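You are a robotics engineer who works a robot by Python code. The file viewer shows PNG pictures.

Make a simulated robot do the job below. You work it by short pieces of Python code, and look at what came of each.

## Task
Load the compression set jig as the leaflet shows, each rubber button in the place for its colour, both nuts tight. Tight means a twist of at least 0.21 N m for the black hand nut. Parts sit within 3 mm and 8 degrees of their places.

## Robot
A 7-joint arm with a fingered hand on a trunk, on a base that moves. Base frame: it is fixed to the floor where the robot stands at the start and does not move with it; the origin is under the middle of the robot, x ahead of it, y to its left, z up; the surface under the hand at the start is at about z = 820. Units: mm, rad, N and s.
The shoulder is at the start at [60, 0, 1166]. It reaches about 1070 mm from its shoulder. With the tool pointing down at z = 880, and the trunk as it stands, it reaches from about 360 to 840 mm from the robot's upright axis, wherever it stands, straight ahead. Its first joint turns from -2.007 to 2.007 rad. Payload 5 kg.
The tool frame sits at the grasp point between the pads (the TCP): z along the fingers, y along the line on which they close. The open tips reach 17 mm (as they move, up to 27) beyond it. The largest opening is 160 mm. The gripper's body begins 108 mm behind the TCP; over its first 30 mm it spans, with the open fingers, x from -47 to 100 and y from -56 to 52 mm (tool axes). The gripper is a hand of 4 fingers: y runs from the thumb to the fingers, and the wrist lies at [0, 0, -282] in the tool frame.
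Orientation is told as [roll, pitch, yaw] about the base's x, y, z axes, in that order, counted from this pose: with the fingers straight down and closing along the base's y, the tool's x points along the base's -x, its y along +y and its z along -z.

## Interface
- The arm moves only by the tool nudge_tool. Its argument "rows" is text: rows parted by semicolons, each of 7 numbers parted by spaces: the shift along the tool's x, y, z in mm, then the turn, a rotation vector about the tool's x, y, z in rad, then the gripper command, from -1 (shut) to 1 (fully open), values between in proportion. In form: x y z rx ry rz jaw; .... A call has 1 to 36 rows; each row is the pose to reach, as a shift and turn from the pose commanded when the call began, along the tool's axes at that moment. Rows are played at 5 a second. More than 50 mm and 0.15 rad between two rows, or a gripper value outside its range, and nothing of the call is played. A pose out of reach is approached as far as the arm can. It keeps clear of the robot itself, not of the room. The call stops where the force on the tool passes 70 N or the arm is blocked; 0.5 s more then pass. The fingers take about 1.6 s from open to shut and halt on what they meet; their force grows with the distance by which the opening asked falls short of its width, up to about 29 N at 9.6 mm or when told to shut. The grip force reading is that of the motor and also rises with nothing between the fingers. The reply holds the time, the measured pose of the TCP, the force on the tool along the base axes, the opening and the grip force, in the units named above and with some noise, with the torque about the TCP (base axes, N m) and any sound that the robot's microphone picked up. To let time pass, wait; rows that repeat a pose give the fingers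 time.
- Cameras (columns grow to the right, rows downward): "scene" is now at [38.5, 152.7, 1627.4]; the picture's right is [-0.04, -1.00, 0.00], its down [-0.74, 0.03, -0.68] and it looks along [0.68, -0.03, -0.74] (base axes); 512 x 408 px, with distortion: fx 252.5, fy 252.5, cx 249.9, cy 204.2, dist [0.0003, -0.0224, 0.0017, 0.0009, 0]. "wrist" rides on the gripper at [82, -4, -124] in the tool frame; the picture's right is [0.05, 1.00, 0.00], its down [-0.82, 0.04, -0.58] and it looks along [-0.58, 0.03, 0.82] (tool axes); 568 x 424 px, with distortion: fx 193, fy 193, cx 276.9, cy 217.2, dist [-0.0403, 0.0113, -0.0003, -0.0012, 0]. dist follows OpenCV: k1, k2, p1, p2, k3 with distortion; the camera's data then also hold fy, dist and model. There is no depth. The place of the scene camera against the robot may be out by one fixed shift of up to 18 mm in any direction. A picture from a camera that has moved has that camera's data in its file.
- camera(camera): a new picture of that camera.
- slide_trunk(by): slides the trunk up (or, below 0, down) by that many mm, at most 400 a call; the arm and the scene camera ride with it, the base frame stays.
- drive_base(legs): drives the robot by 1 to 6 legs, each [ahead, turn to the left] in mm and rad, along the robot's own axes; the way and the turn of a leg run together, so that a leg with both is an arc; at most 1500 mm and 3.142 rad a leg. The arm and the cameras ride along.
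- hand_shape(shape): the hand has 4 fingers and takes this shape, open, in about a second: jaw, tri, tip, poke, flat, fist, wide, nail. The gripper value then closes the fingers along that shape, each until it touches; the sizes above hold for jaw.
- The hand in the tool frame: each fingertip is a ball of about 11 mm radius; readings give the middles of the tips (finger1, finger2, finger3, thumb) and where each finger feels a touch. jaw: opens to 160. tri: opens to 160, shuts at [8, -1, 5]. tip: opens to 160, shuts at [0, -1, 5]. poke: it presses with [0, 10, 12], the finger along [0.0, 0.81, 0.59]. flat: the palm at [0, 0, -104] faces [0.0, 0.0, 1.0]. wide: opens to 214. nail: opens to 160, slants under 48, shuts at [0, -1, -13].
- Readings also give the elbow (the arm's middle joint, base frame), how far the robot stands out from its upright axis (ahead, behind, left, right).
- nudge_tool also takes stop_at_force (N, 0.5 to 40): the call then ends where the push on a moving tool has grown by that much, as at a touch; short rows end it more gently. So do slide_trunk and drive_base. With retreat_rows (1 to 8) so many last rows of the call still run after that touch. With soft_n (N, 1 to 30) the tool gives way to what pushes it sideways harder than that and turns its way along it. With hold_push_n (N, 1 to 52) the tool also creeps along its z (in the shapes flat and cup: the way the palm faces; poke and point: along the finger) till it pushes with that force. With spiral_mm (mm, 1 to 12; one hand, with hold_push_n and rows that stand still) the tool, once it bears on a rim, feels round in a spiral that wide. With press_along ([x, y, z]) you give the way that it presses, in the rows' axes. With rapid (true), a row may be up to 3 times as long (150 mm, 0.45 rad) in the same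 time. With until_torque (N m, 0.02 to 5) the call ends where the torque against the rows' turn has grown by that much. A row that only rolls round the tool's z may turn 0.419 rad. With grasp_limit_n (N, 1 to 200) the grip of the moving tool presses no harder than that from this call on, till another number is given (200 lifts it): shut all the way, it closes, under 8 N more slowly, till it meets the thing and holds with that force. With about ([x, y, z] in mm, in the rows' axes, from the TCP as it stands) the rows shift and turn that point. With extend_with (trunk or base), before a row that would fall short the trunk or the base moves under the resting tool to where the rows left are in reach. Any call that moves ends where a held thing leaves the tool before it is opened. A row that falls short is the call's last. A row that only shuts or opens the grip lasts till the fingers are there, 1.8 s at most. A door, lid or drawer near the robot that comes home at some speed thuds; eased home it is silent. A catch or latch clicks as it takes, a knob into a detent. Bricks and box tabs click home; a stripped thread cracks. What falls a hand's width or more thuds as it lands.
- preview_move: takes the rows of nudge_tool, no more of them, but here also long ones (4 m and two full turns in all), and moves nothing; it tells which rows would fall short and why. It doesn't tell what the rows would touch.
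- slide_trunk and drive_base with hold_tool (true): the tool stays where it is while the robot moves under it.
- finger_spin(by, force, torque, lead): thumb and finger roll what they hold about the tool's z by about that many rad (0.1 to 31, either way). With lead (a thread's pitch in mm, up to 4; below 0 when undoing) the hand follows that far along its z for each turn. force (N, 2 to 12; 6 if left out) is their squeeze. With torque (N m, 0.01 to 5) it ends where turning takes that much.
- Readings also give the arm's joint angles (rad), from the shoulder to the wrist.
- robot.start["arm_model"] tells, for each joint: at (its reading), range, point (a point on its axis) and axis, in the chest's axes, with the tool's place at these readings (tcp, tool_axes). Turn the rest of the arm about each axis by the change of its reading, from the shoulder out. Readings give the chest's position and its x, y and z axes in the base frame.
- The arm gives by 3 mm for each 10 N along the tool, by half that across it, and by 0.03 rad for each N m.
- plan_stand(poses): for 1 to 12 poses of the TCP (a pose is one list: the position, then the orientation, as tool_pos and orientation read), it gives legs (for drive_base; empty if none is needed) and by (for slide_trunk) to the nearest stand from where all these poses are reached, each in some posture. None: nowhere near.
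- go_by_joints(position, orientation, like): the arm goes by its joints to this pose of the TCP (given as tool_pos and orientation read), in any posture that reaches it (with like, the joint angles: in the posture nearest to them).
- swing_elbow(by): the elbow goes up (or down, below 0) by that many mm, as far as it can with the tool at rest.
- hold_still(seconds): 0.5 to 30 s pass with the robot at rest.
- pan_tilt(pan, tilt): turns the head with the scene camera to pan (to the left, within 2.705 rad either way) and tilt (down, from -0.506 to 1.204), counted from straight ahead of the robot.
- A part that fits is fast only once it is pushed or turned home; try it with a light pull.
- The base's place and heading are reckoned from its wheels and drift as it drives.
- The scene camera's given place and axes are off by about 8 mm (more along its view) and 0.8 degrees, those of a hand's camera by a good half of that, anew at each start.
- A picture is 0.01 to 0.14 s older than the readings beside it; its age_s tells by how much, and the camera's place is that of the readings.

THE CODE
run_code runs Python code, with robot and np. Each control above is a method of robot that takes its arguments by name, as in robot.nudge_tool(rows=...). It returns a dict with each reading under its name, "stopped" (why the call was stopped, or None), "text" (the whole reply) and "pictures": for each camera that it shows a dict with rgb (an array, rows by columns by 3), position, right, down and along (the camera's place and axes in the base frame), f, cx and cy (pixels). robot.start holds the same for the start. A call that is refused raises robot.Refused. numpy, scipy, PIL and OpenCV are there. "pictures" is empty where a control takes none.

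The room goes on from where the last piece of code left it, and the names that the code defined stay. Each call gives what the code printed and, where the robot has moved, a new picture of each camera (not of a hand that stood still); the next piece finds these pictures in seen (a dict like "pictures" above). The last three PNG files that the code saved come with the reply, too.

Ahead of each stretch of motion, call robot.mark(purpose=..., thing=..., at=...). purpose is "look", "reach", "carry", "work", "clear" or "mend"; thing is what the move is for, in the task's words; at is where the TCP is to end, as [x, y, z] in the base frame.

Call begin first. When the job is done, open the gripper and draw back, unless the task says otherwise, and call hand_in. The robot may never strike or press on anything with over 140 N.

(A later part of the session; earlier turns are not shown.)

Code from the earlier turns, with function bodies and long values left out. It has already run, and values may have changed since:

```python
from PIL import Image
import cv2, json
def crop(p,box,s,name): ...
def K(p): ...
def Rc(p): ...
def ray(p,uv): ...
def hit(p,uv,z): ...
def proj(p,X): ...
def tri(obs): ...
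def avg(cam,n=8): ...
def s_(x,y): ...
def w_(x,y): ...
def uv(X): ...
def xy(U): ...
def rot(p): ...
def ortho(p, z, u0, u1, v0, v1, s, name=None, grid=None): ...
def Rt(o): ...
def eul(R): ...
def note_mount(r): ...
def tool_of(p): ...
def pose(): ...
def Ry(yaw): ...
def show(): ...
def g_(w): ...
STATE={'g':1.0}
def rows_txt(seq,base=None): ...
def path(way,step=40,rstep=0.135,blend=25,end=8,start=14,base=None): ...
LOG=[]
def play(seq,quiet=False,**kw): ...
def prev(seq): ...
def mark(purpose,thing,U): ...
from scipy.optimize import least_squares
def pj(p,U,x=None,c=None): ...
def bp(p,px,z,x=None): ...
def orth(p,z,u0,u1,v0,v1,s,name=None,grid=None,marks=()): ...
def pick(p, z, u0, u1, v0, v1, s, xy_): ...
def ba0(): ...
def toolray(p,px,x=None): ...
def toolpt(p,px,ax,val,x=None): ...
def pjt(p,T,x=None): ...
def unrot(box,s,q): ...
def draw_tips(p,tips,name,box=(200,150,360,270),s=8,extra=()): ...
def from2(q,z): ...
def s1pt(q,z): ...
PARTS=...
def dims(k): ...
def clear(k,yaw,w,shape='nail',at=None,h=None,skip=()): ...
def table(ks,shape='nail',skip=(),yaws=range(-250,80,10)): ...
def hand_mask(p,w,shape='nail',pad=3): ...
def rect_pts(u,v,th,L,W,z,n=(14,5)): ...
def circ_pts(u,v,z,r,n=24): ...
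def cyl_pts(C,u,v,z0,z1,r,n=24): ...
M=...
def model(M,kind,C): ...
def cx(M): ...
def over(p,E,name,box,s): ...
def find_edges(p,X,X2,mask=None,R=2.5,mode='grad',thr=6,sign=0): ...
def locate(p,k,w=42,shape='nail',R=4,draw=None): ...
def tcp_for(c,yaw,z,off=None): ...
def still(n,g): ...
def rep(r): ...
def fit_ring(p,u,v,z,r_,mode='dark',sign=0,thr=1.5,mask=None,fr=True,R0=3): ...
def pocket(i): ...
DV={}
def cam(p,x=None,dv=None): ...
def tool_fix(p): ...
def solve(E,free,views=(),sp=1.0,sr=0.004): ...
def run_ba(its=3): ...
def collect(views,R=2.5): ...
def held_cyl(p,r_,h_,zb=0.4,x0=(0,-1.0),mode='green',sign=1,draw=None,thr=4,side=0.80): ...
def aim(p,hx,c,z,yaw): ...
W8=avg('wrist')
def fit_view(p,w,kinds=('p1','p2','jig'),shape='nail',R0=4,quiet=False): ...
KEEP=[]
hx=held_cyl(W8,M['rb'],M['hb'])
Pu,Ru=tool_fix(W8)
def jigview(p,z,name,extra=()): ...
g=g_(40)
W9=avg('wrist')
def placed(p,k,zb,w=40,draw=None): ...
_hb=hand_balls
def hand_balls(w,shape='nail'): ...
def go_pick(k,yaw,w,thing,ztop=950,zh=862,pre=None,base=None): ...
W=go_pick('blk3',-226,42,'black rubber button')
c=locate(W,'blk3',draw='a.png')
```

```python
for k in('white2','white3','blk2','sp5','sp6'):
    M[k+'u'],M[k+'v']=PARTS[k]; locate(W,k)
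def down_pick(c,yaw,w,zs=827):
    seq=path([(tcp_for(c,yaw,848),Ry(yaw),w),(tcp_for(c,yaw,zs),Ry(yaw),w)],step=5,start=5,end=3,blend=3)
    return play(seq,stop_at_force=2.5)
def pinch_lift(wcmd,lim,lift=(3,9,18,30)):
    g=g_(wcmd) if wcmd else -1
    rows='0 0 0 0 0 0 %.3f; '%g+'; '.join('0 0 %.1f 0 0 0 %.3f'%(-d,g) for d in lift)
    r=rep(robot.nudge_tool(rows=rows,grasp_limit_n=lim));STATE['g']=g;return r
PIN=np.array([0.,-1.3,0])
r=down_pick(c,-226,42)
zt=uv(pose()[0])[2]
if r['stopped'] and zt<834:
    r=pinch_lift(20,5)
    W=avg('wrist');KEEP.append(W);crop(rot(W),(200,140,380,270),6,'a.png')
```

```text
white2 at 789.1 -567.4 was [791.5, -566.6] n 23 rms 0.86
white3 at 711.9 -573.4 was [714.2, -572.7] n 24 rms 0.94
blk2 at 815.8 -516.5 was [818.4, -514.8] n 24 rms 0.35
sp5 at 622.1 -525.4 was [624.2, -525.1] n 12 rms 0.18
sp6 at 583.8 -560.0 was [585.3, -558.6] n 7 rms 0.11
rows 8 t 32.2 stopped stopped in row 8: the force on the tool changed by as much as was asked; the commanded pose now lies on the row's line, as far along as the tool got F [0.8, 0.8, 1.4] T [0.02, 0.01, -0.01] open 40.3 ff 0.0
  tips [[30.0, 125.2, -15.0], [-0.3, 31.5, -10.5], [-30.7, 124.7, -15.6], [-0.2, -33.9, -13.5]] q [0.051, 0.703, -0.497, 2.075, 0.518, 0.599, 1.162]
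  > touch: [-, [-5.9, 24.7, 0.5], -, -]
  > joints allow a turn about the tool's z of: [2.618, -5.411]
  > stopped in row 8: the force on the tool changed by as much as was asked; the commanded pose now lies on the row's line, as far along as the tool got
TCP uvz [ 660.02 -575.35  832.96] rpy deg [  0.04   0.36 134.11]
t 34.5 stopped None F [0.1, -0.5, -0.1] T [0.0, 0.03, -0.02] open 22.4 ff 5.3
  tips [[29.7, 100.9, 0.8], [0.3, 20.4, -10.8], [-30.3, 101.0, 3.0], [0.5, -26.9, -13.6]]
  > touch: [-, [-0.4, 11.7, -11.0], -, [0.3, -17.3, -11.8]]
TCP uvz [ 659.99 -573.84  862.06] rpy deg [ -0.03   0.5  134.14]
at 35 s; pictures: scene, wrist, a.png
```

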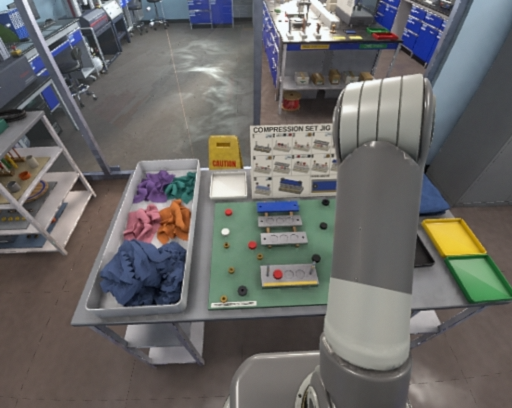

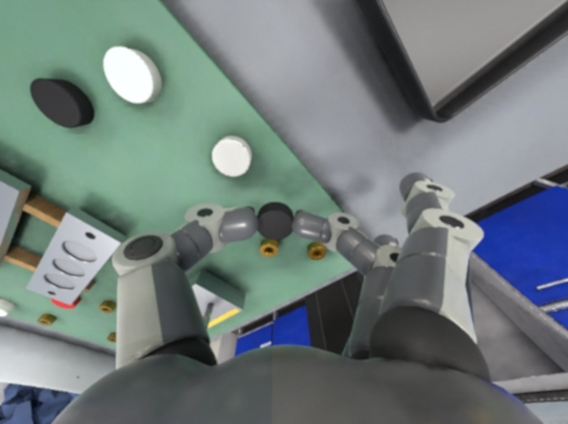

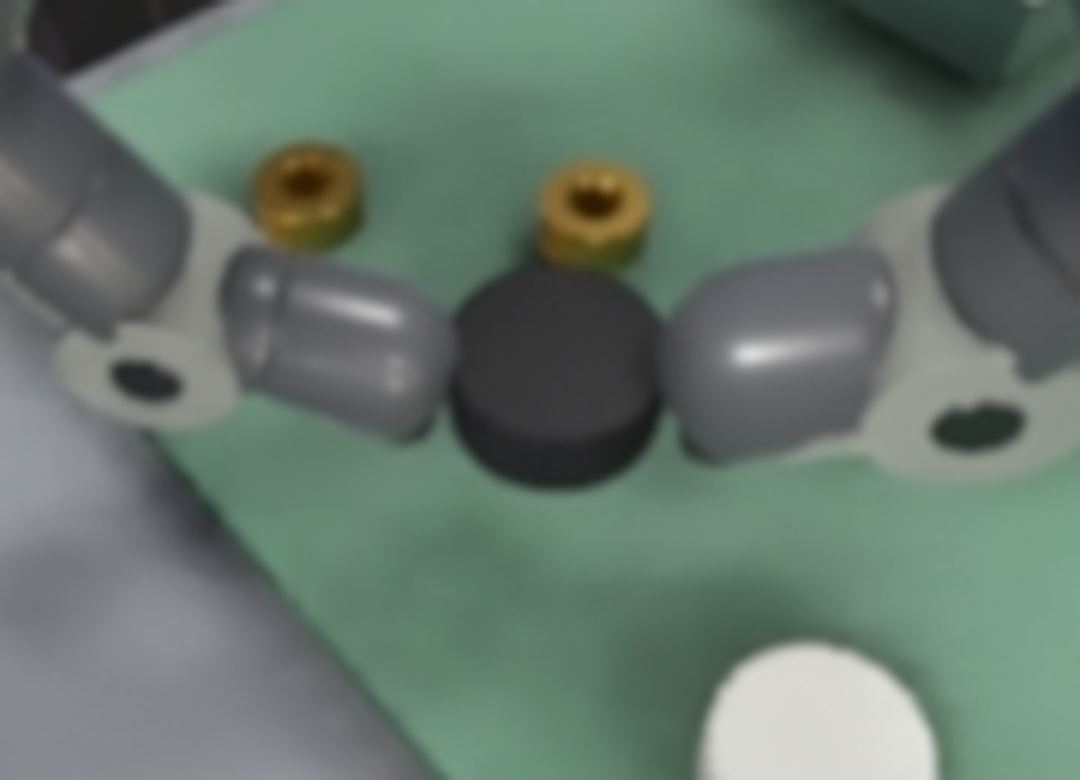

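```python
for k in('white2','white3','blk2'): locate(W,k,28)
hx=held_cyl(W,M['rb'],M['hb'],zb=0.8,mode='lum',sign=1,draw='a.png')
print(LOG[-2]['tool_pos'],uv(np.array(LOG[-2]['tool_pos'])),uv(np.array(LOG[-1]['tool_pos'])),uv(np.array(LOG[-3]['tool_pos'])))
```

```text
white2 at 791.1 -568.4 was [791.5, -566.6] n 21 rms 0.83
white3 at 713.8 -574.5 was [714.2, -572.7] n 24 rms 0.81
blk2 at 817.7 -517.7 was [818.4, -514.8] n 24 rms 0.33
held at tool [-1.24 -2.14  0.8 ] n 22 rms 0.33 mean -0.08
[857.5, -174.6, 831.4] [ 661.35 -573.06  831.4 ] [ 661.27 -573.01  862.7 ] [ 659.86 -570.62  862.1 ]
at 35 s; pictures: a.png
```

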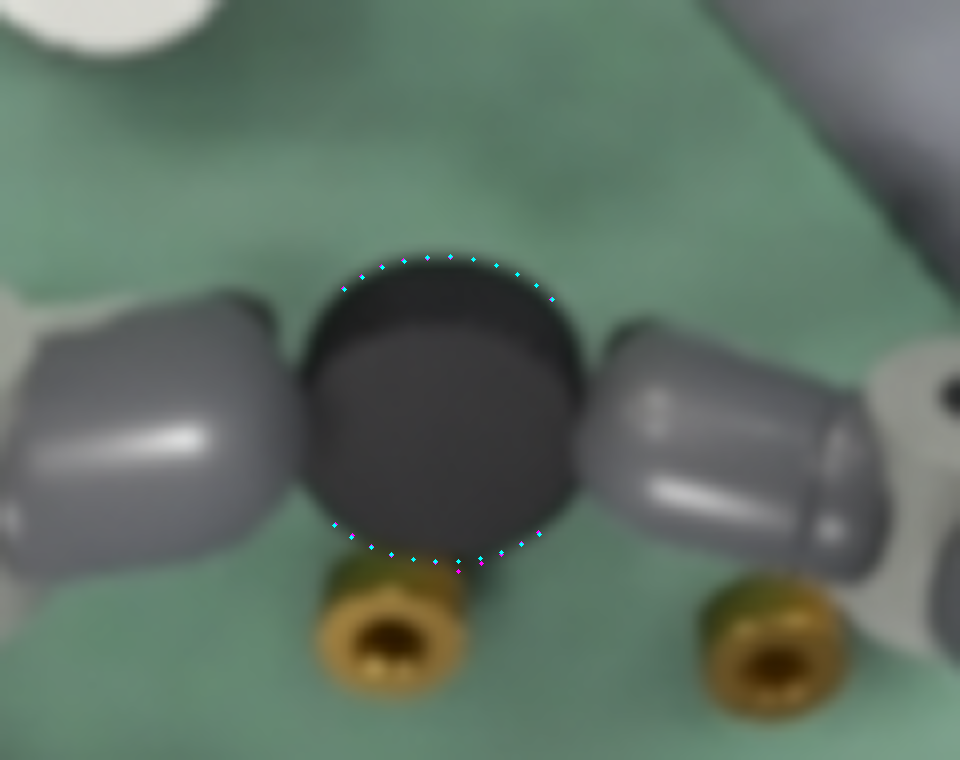

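```python
for k in('white2','white3','blk2','sp5','sp6'): pass
PARTS.update(white2=[791.1,-567.5],white3=[713.8,-573.5],blk2=[817.7,-516.5],sp5=[623.5,-525.5],sp6=[585.3,-560]);PARTS.pop('blk3')
def carry(thing,c,hx,zh,yaw=-270,ztop=955,zend=None,pre=None):
    P,R=pose();U=uv(P);t=tcp_for(c,yaw,zh,(hx[0],hx[1],0))
    mark('carry',thing,(t[0],t[1],zend or zh-14))
    way=[((U[0],U[1],ztop),R,None)]+(pre or [])+[((t[0],t[1],ztop),Ry(yaw),None),(t,Ry(yaw),None)]
    if U[2]>ztop-5: way=way[1:]
    r=play(path(way,blend=15));p=avg('wrist');KEEP.append(p);return p
W=carry('black rubber button',pocket(1),hx,M['zj']+16)
fit_view(W,28,R0=5)
hx=held_cyl(W,M['rb'],M['hb'],zb=0.8,mode='lum',sign=1,draw='b.png')
Pu,Ru=tool_fix(W);print('button',Pu+Ru@hx,'pocket',pocket(1))
jigview(W,M['zj'],'a.png')
```

```text
rows 12 t 37.4 stopped None F [0.2, 0.3, -0.8] T [0.01, -0.03, 0.03] open 22.4 ff 5.5
  tips [[29.7, 100.9, 0.8], [0.3, 20.4, -10.8], [-30.3, 101.0, 3.0], [0.5, -26.9, -13.6]] q [-0.689, 0.517, -0.717, 2.381, 0.646, 0.553, 2.307]
  > touch: [-, [0.1, 11.3, -10.3], -, [-0.1, -17.0, -12.1]]
  > joints allow a turn about the tool's z of: [1.745, -6.283]
TCP uvz [ 613.85 -350.13  870.2 ] rpy deg [-0.15 -0.09 89.94]
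view [2.46 0.63 0.02] [-0.   -0.09 -0.09] [('p1', 26, 0.12), ('p2', 15, 0.13), ('jig', 28, 0.58)]
held at tool [-1.13 -2.31  0.8 ] n 21 rms 0.15 mean 0.01
button [ 618.63 -348.37  869.43] pocket [ 617.67 -348.93]
at 37 s; pictures: scene, wrist, b.png, a.png
```

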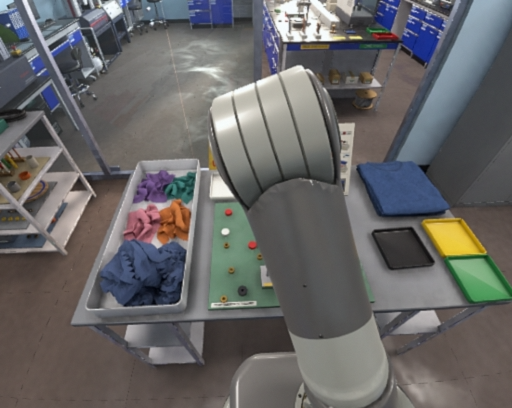

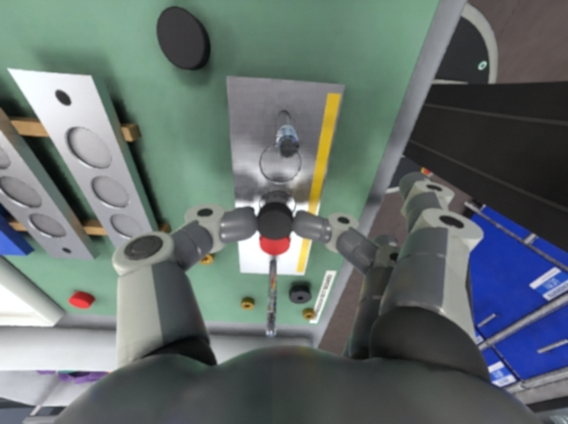

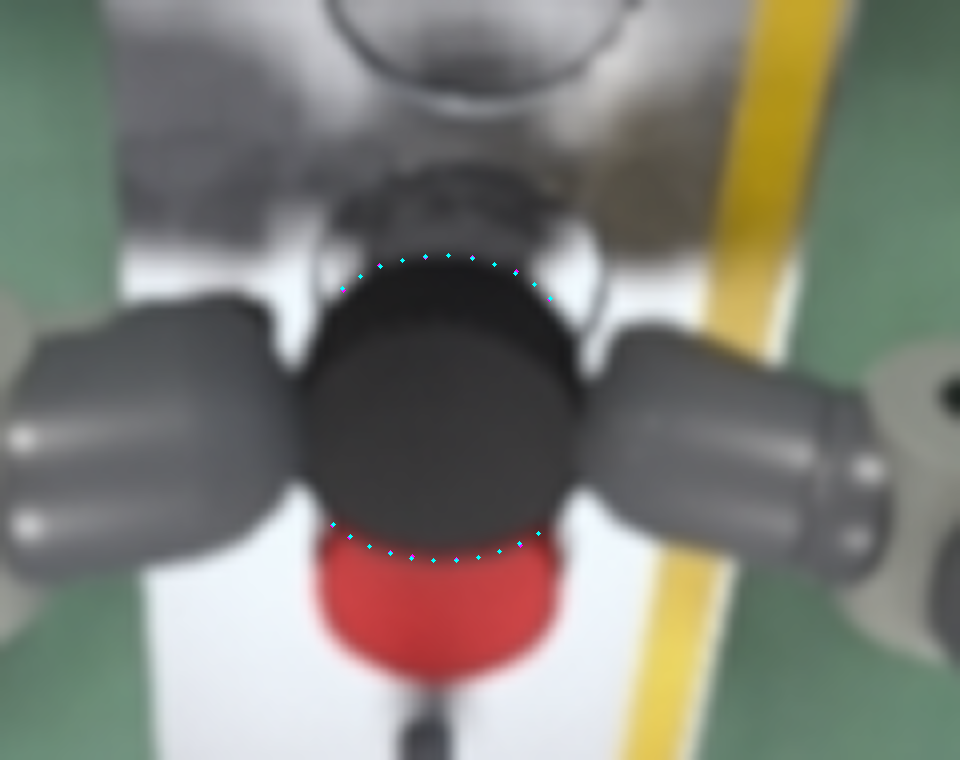

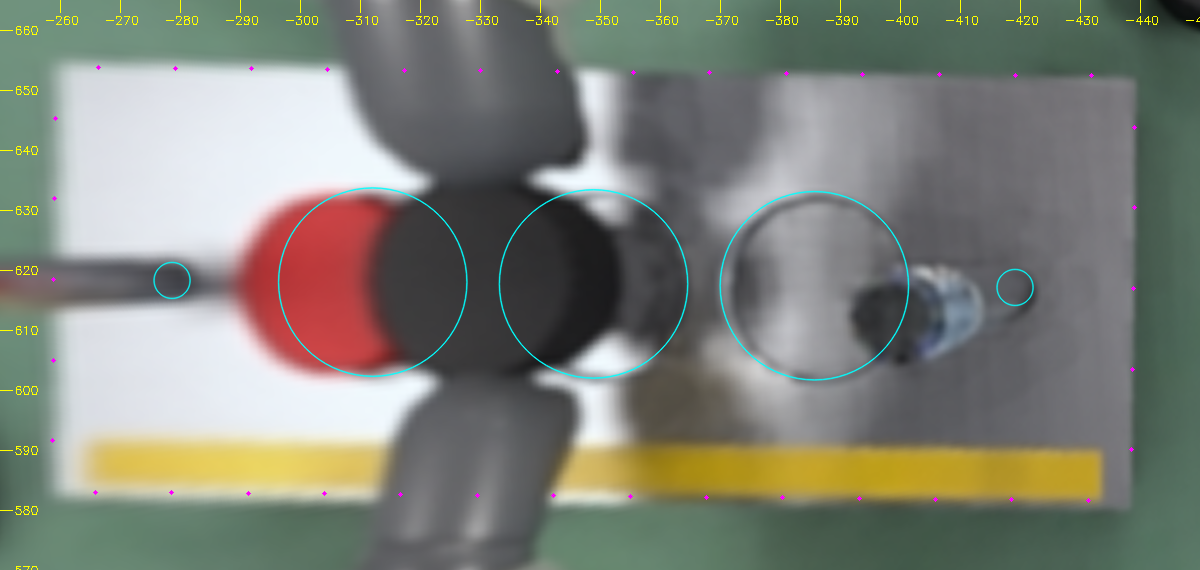

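```python
far=M['ju']+M['Wj']/2; M['ju']=617.15; M['Wj']=2*(far-M['ju'])
_model=model
def model(M,kind,C):
    X,N,T=_model(M,kind,C)
    if kind=='jig':
        keep=N[:,0]>-.5; return X[keep],N[keep],T[keep]
    return X,N,T
def pocket(i): d=(36.9,0,-36.9)[i]; return np.array([M['ju']+d*M['jt'],M['jv']-.25+d])
fit_view(W,28)
def lower(p,hx,c,zs,yaw=-270,f=2.5,over=5):
    t=aim(p,hx,c,zs,yaw);P=uv(tool_of(p)[0]);print('shift',t-P)
    seq=path([((t[0],t[1],min(P[2]-2,t[2]+7)),Ry(yaw),None),((t[0],t[1],t[2]-over),Ry(yaw),None)],step=4,start=4,end=2,blend=2)
    r=play(seq,stop_at_force=f);q=avg('wrist');KEEP.append(q);return q
W=lower(W,hx,pocket(1),M['zj'])
fit_view(W,28,R0=5)
hx=held_cyl(W,M['rb'],M['hb'],zb=0.8,mode='lum',sign=1)
Pu,Ru=tool_fix(W);print('button',Pu+Ru@hx,'pocket',pocket(1))
crop(rot(W),(210,150,370,290),7,'a.png')
```

```text
view [2.3  0.57 0.24] [ 0.01 -0.06 -0.05] [('p1', 26, 0.12), ('p2', 15, 0.15), ('jig', 18, 0.3)]
shift [ -1.31  -0.75 -15.86]
rows 5 t 39.0 stopped stopped in row 5: the force on the tool changed by as much as was asked; the commanded pose now lies on the row's line, as far along as the tool got F [0.0, 0.1, 2.4] T [0.01, 0.0, -0.02] open 23.0 ff 5.5
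  tips [[29.7, 100.9, 0.8], [0.3, 20.7, -11.9], [-30.3, 101.0, 3.0], [0.5, -26.9, -13.6]] q [-0.644, 0.55, -0.667, 2.379, 0.709, 0.52, 2.267]
  > touch: [-, [0.2, 14.7, -10.4], -, [0.8, -17.7, -11.2]]
  > joints allow a turn about the tool's z of: [1.396, -6.283]
  > stopped in row 5: the force on the tool changed by as much as was asked; the commanded pose now lies on the row's line, as far along as the tool got
TCP uvz [ 613.74 -350.44  855.68] rpy deg [-0.05 -0.07 89.93]
view [1.79 0.39 0.08] [ 0.01 -0.08 -0.07] [('p1', 22, 0.13), ('p2', 12, 0.48), ('jig', 20, 0.39)]
held at tool [ 1.04 -1.3   0.8 ] n 12 rms 0.90 mean -0.57
button [ 616.83 -351.1   854.96] pocket [ 617.15 -349.18]
at 39 s; pictures: scene, wrist, a.png
```

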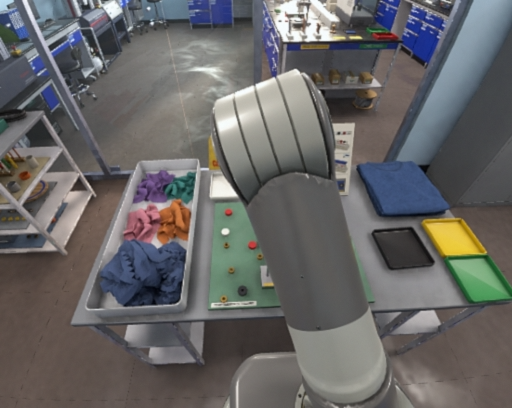

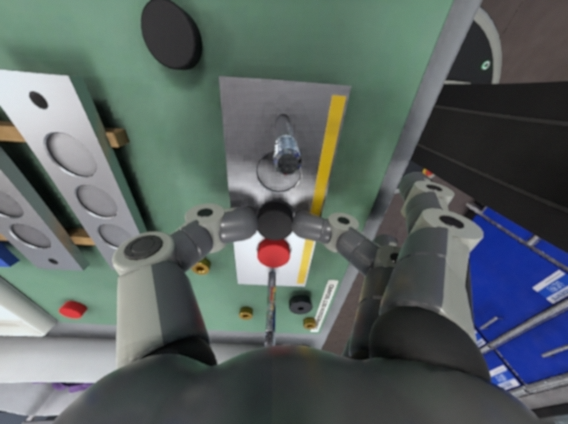

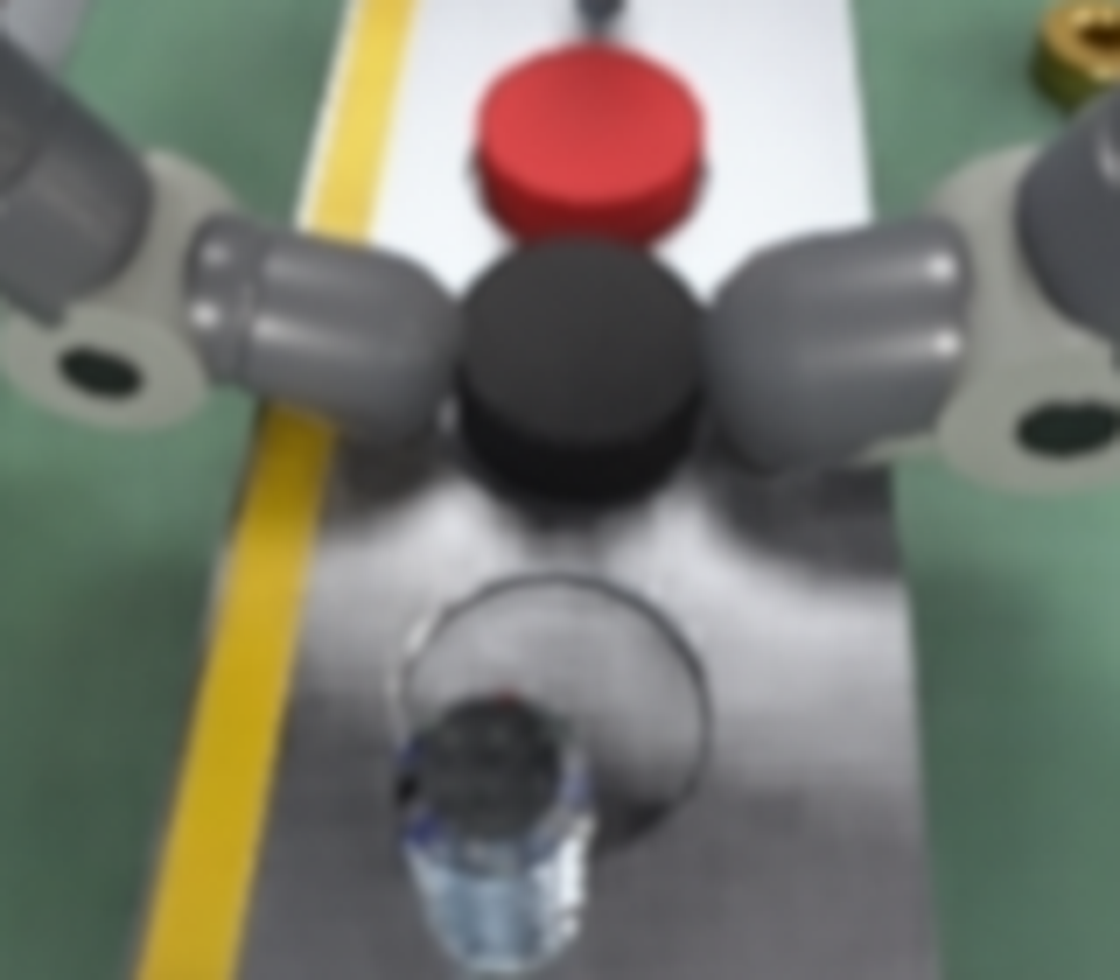

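```python
def release(thing,w=40,dx=0,dy=0,up=(4,14,30),g0=None):
    P=uv(pose()[0]);mark('clear',thing,(P[0],P[1],P[2]+up[-1]));g=g_(w)
    rows=(['%.2f %.2f 0 0 0 0 %.3f'%(dx,dy,STATE['g'])] if dx or dy else [])+['%.2f %.2f %.1f 0 0 0 %.3f'%(dx,dy,-z,g) for z in (0,)+tuple(up)]
    rep(robot.nudge_tool(rows='; '.join(rows)));STATE['g']=g
    q=avg('wrist');KEEP.append(q);return q
W=release('black rubber button',dy=0.4)
fit_view(W,40,R0=5)
crop(rot(W),(210,170,370,310),7,'a.png')
orth(W,M['zj']+M['hb']-1.5,585,650,-410,-290,9,'b.png',10,[(*pocket(i),14.1) for i in range(3)])
table(['whiteL','white2','white3'],yaws=range(-340,-60,10))
```

```text
t 41.6 stopped None F [0.7, -0.3, -1.3] T [0.02, 0.02, -0.02] open 39.6 ff 0.1
  tips [[29.5, 116.4, -8.8], [-0.1, 30.8, -11.9], [-29.8, 124.3, -15.6], [0.2, -32.7, -14.4]]
TCP uvz [ 613.78 -350.55  885.71] rpy deg [-0.16 -0.11 90.  ]
view [1.39 0.48 0.16] [-0.05 -0.01 -0.16] [('p1', 26, 0.12), ('p2', 19, 0.16), ('jig', 19, 0.24)]
      -340 -330 -320 -310 -300 -290 -280 -270 -260 -250 -240 -230 -220 -210 -200 -190 -180 -170 -160 -150 -140 -130 -120 -110 -100  -90  -80  -70
whiteL -15  -15  -14   -9    6    2   -4   -5   -5   -3   -3  -12  -11   -3  -12  -12  -10   -3  -12   -8   -0    5  -11  -12   -4   -7  -12   -7
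white2  -7   -3    5   11    6    5    2   -1   -1    2  -12  -14  -14  -14  -14  -14  -14  -14  -14  -14  -14  -12    6    3   -7   -2   -2   -6
white3  -6  -12   -9   -9    1   -8   -9   -4   -8    2   -7  -14  -14  -14  -14  -14  -14  -14  -14  -14  -14  -14  -14   -1    2   -1  -12  -12
at 42 s; pictures: scene, wrist, a.png, b.png
```

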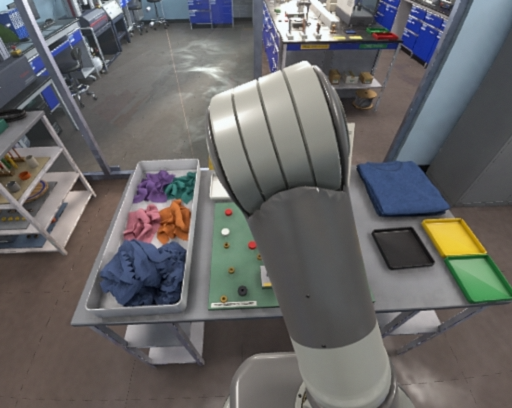

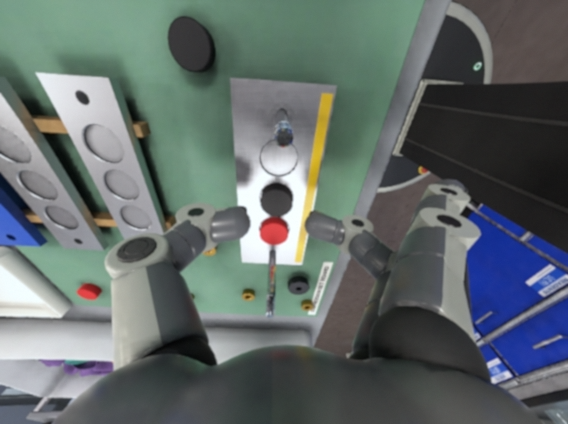

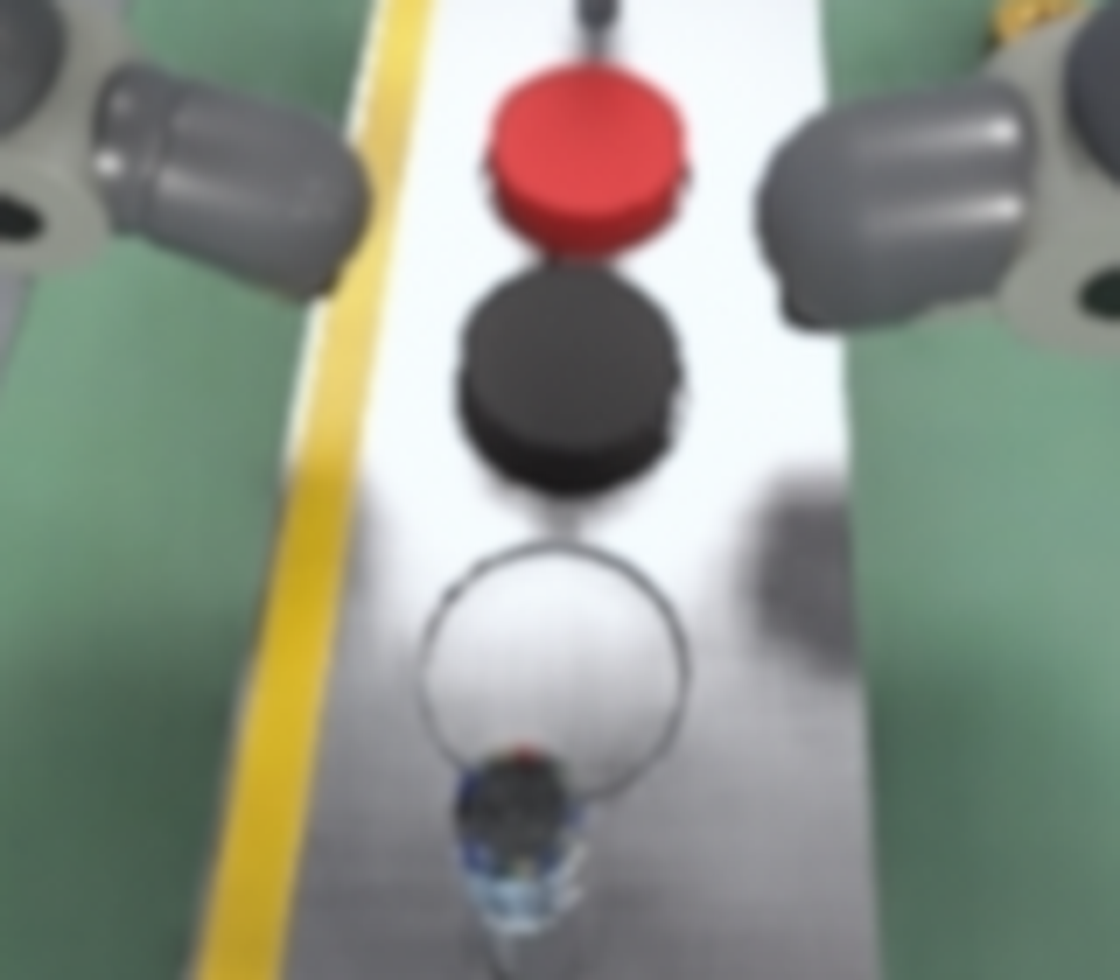

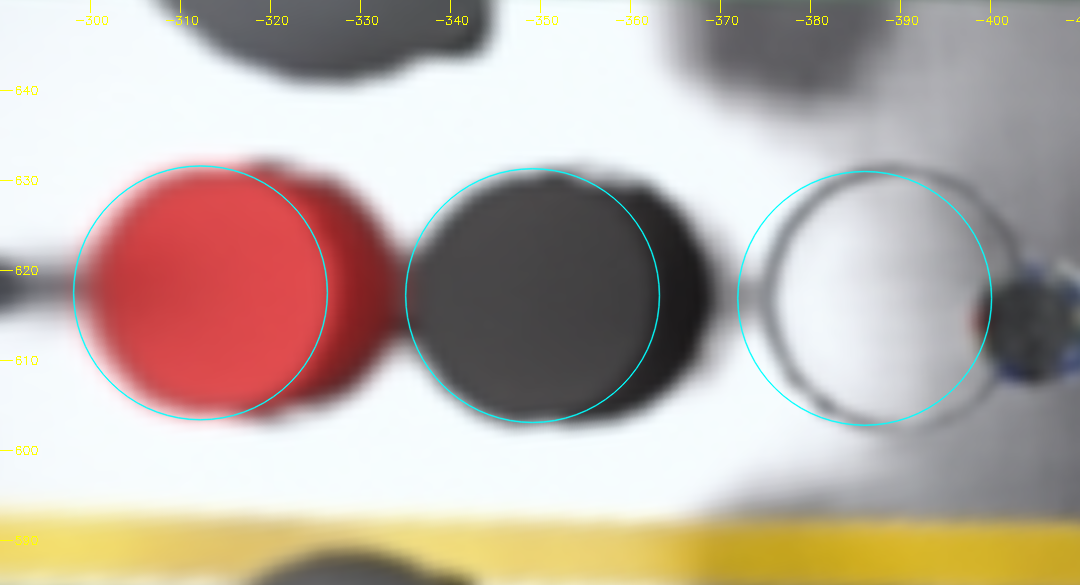

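```python
print([(y,round(clear('white2',y,41)[0])) for y in range(-318,-284,3)])
W=go_pick('white2',-308,42,'white rubber button')
M['white2u'],M['white2v']=PARTS['white2']
c=locate(W,'white2',draw='a.png')
```

```text
[(-318, 8), (-315, 13), (-312, 14), (-309, 10), (-306, 7), (-303, 6), (-300, 6), (-297, 8), (-294, 8), (-291, 6), (-288, 4), (-285, 3)]
rows 13 t 44.6 stopped None F [-0.3, -0.3, 0.0] T [-0.02, 0.07, -0.01] open 40.8 ff 0.1
  tips [[30.0, 125.6, -15.1], [-0.1, 30.8, -11.9], [-29.8, 124.3, -15.6], [0.2, -32.7, -14.4]] q [-0.23, 0.969, -0.838, 1.681, 0.586, 1.068, 2.543]
  > joints allow a turn about the tool's z of: [1.222, -6.283]
TCP uvz [ 789.46 -566.45  861.91] rpy deg [ 0.2   0.34 52.02]
white2 at 790.4 -567.1 was [791.1, -567.5] n 24 rms 1.00
at 45 s; pictures: scene, wrist, a.png
```

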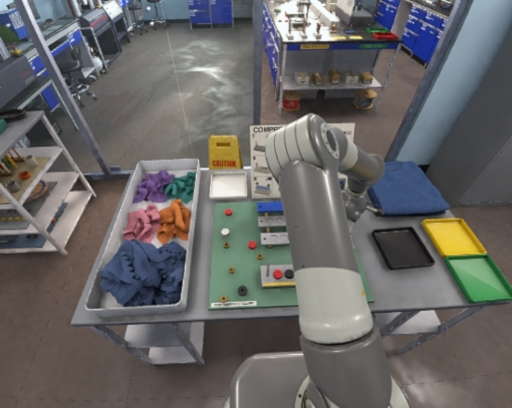

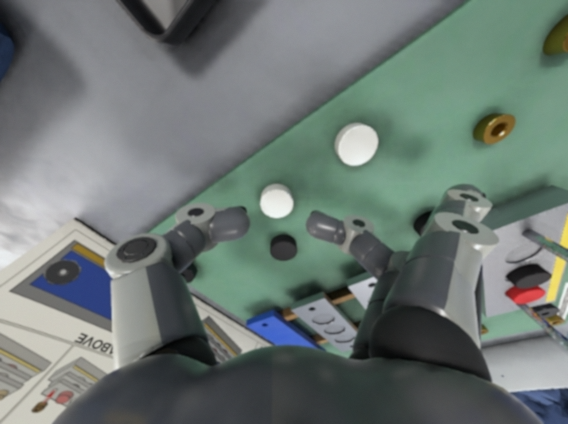

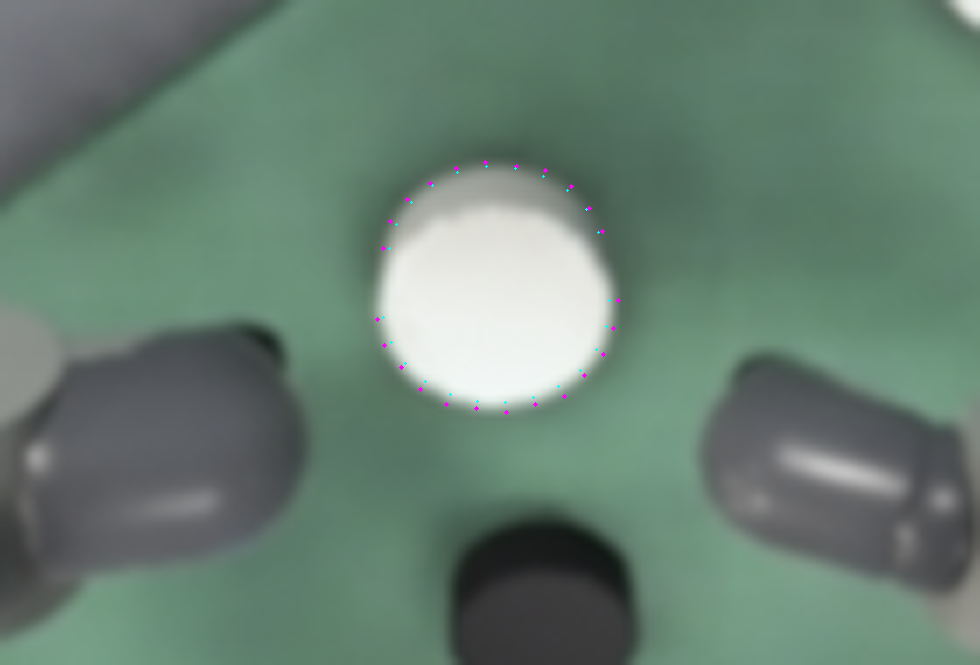

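```python
def touched(r):
    l=[x for x in r['text'].split('\n') if x.startswith('touch')]
    return l[0] if l else ''
r=down_pick(c,-308,42)
zt=uv(pose()[0])[2]
assert r['stopped'] and zt<834.5
r=pinch_lift(0,5)
assert 20<r['opening']<28
W=avg('wrist');KEEP.append(W)
hx=held_cyl(W,M['rb']+.5,M['hb']+.5,zb=0.6,mode='green',draw='a.png')
PARTS.pop('white2')
W=carry('white rubber button',pocket(2),hx,M['zj']+16)
fit_view(W,28,R0=5)
hx2=held_cyl(W,M['rb']+.5,M['hb']+.5,zb=0.6,mode='grad',draw='b.png')
Pu,Ru=tool_fix(W);print('button',Pu+Ru@hx,'pocket',pocket(2))
jigview(W,M['zj'],'c.png')
```

```text
rows 7 t 46.7 stopped stopped in row 7: the force on the tool changed by as much as was asked; the commanded pose now lies on the row's line, as far along as the tool got F [-0.5, -0.3, 1.4] T [-0.01, 0.09, -0.01] open 41.2 ff 0.2
  tips [[30.0, 125.6, -15.1], [-0.1, 30.8, -11.9], [-29.8, 124.3, -15.6], [0.2, -32.7, -14.4]] q [-0.204, 1.012, -0.799, 1.677, 0.653, 1.019, 2.522]
  > touch: [-, [2.4, 24.4, -1.4], -, -]
  > joints allow a turn about the tool's z of: [0.873, -6.283]
  > stopped in row 7: the force on the tool changed by as much as was asked; the commanded pose now lies on the row's line, as far along as the tool got
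TCP uvz [ 789.47 -565.35  831.32] rpy deg [ 0.1  -0.31 52.13]
t 49.0 stopped None F [0.2, -0.7, -0.2] T [0.0, 0.02, -0.02] open 24.5 ff 5.4
  tips [[29.6, 101.7, 0.8], [-0.2, 22.0, -11.9], [-30.5, 99.9, 1.8], [-0.3, -27.0, -13.2]]
  > touch: [-, [-0.1, 13.1, -11.6], -, [-1.1, -16.5, -13.5]]
TCP uvz [ 789.3  -567.5   860.97] rpy deg [-0.03 -0.35 52.11]
held at tool [-0.23 -1.66  0.6 ] n 15 rms 0.27 mean 0.12
rows 13 t 52.1 stopped None F [0.6, -0.7, -0.5] T [0.0, 0.02, 0.0] open 23.9 ff 5.2
  tips [[30.3, 101.2, 1.2], [0.1, 21.3, -12.1], [-30.5, 99.9, 1.8], [-0.3, -27.0, -13.2]] q [-0.604, 0.532, -0.73, 2.368, 0.642, 0.569, 2.215]
  > touch: [-, [0.1, 12.7, -12.1], -, [-0.7, -16.2, -13.1]]
  > joints allow a turn about the tool's z of: [1.745, -6.283]
TCP uvz [ 615.92 -385.45  870.6 ] rpy deg [ 0.24  0.13 89.83]
view [ 1.4   0.37 -0.69] [-0.11 -0.07 -0.18] [('p1', 21, 0.1), ('p2', 20, 0.23), ('jig', 19, 0.33)]
held at tool [-0.02 -1.53  0.6 ] n 19 rms 0.54 mean 0.22
button [ 618.97 -384.86  869.3 ] pocket [ 616.84 -386.08]
at 52 s; pictures: scene, wrist, a.png, b.png, c.png
```

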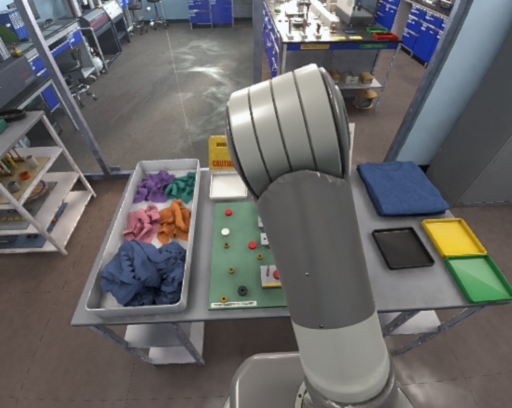

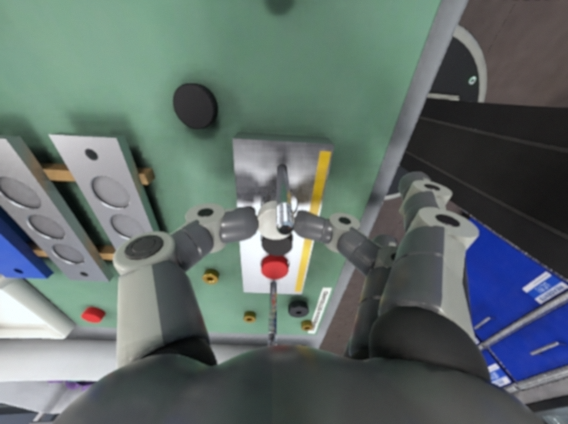

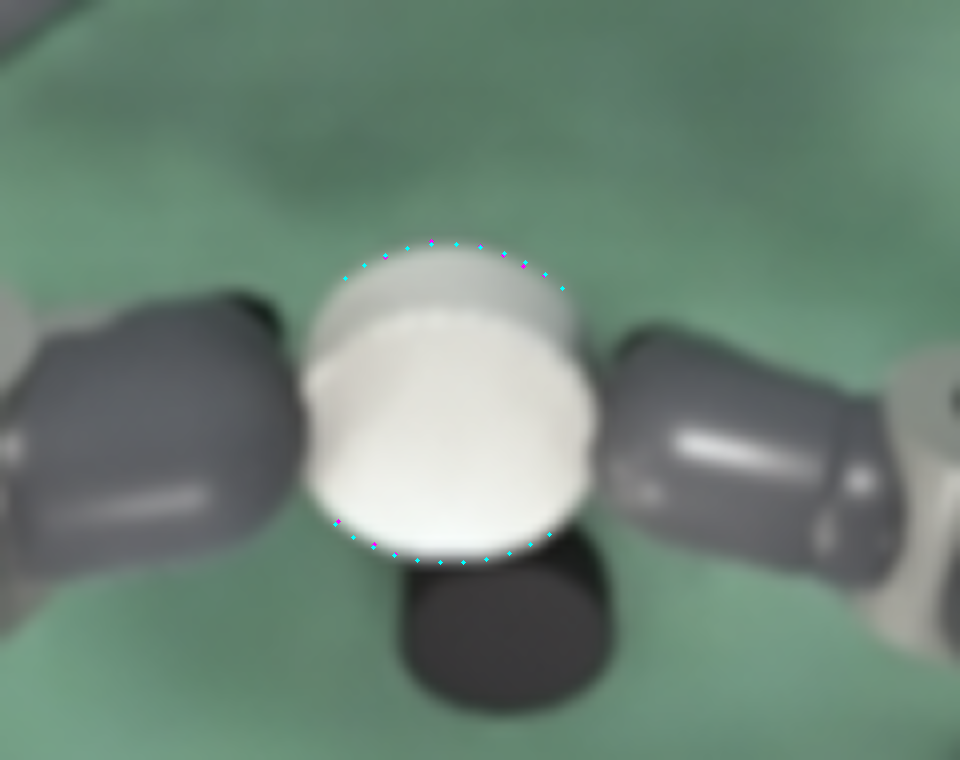

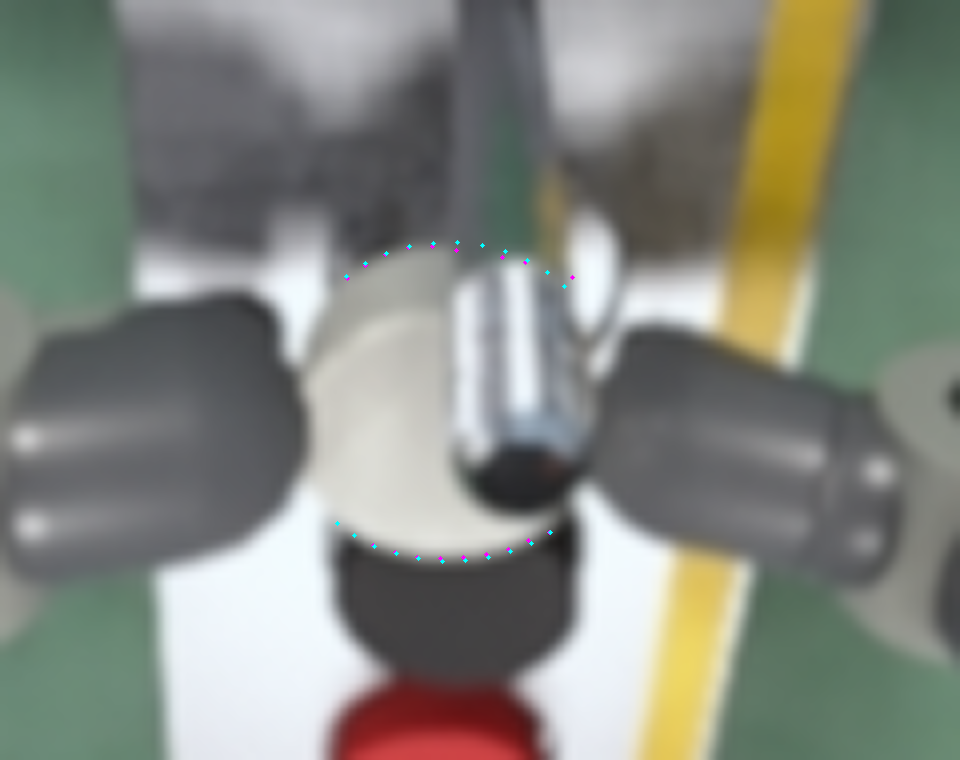

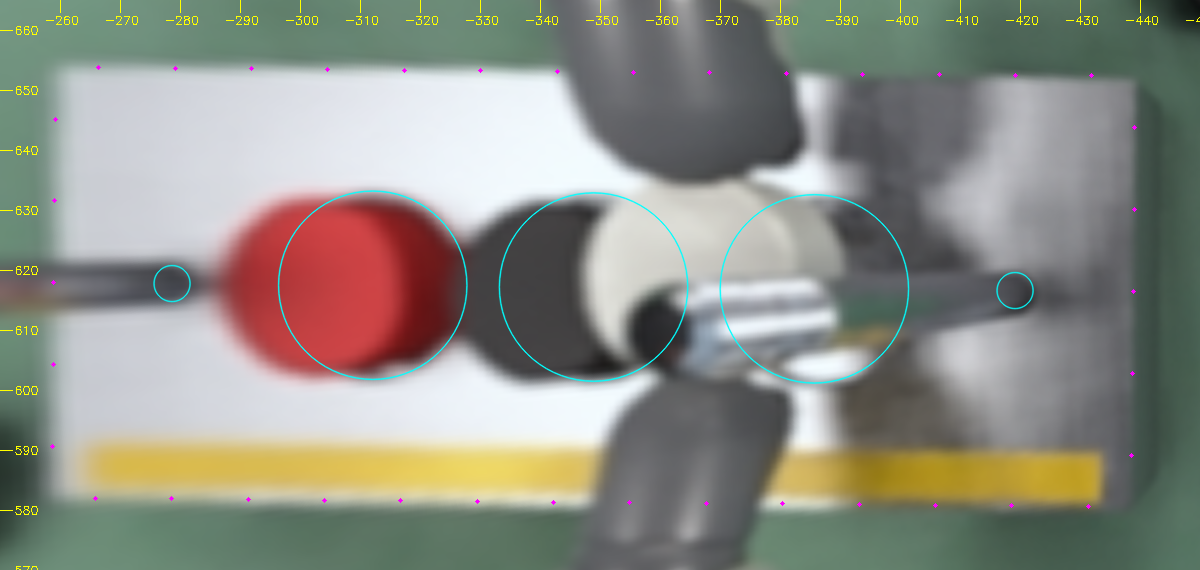

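```python
Wa=W
W=lower(W,hx,pocket(2),M['zj'])
fit_view(W,28,R0=5)
Pu,Ru=tool_fix(W);b=Pu+Ru@hx;print('button',b,'pocket',pocket(2))
Wb=W
e=Ru.T@np.r_[pocket(2)-b[:2],0];print('tool-frame error',e)
assert np.hypot(*e[:2])<2
W=release('white rubber button',dx=e[0]*(abs(e[0])>.5),dy=e[1]*(abs(e[1])>.5))
fit_view(W,40,R0=5)
crop(rot(W),(210,130,370,290),7,'a.png')
orth(W,M['zj']+M['hb']-1.5,585,650,-410,-290,9,'b.png',10,[(*pocket(i),14.1) for i in range(3)])
table(['sp1','sp2','sp3','sp4','sp5','sp6'],yaws=range(-340,-60,10))
```

```text
shift [ -2.12  -1.23 -15.33]
rows 5 t 53.7 stopped stopped in row 5: the force on the tool changed by as much as was asked; the commanded pose now lies on the row's line, as far along as the tool got F [0.0, 0.4, -0.6] T [-0.01, 0.0, 0.0] open 23.7 ff 4.5
  tips [[30.3, 101.2, 1.2], [0.1, 21.3, -12.1], [-30.5, 99.9, 1.8], [-0.3, -27.0, -13.2]] q [-0.559, 0.559, -0.681, 2.374, 0.705, 0.532, 2.171]
  > touch: [-, [-0.6, 13.4, -9.6], -, [-1.7, -16.9, -12.7]]
  > joints allow a turn about the tool's z of: [1.571, -6.283]
  > stopped in row 5: the force on the tool changed by as much as was asked; the commanded pose now lies on the row's line, as far along as the tool got
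TCP uvz [ 612.89 -386.94  856.39] rpy deg [ 0.25  0.21 89.73]
view [ 2.08 -0.12 -0.32] [ 0.03 -0.16 -0.14] [('p1', 21, 0.12), ('p2', 18, 0.2), ('jig', 16, 0.3)]
button [ 616.62 -386.83  855.47] pocket [ 616.84 -386.08]
tool-frame error [-0.76 -0.22 -0.  ]
t 56.3 stopped None F [0.2, 1.0, -0.9] T [0.0, 0.02, -0.01] open 39.4 ff 0.0
  tips [[30.5, 124.3, -14.9], [0.4, 30.6, -12.0], [-30.4, 124.2, -14.6], [0.2, -32.6, -14.2]]
TCP uvz [ 613.65 -386.29  886.09] rpy deg [ 0.04  0.06 90.22]
view [ 1.11  1.61 -0.06] [-0.06  0.01 -0.14] [('p1', 21, 0.12), ('p2', 22, 0.37), ('jig', 20, 0.31)]
      -340 -330 -320 -310 -300 -290 -280 -270 -260 -250 -240 -230 -220 -210 -200 -190 -180 -170 -160 -150 -140 -130 -120 -110 -100  -90  -80  -70
sp1    -15  -15  -14   -6   11   19   22   25   30   30   30   29   23   16    8    1  -12   -8   -8  -12   -4   -3   -9   -2    1   -9   -6   10
sp2    -10   -6    2   -3   -9   -2    1   -9   -7    0    0  -12  -14  -14  -14  -14  -14  -14   -7  -12  -12   -6  -12  -12   -9   -9    7   -8
sp3    -14  -14  -12   -5    4   -3   -9   -9   -9   -8   -9    2   -8   -5  -12  -12   -8  -12  -11   -7   -1    7    4   -3   -7   -8   -7   -7
sp4     -2   -6  -12  -15  -15  -15  -17  -15  -15  -15  -15  -14  -14  -14  -14  -14   -7  -13  -13  -13  -13  -14  -15  -15  -15  -15  -15  -15
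sp5    -15  -14  -11    5   19   21   18   11    5   -1   -5   -6   -5   -3    2   -3   -5    2   -7   -4  -12  -12   -0  -11  -12   -5    5   -2
sp6     -5   15   30   30   28   23   18   12    5   -2   -6   -6   -6   -4    2    9   11   -8  -14   -8  -12  -14   -4  -12   -5   -9  -12   -1
at 56 s; pictures: scene, wrist, a.png, b.png
```

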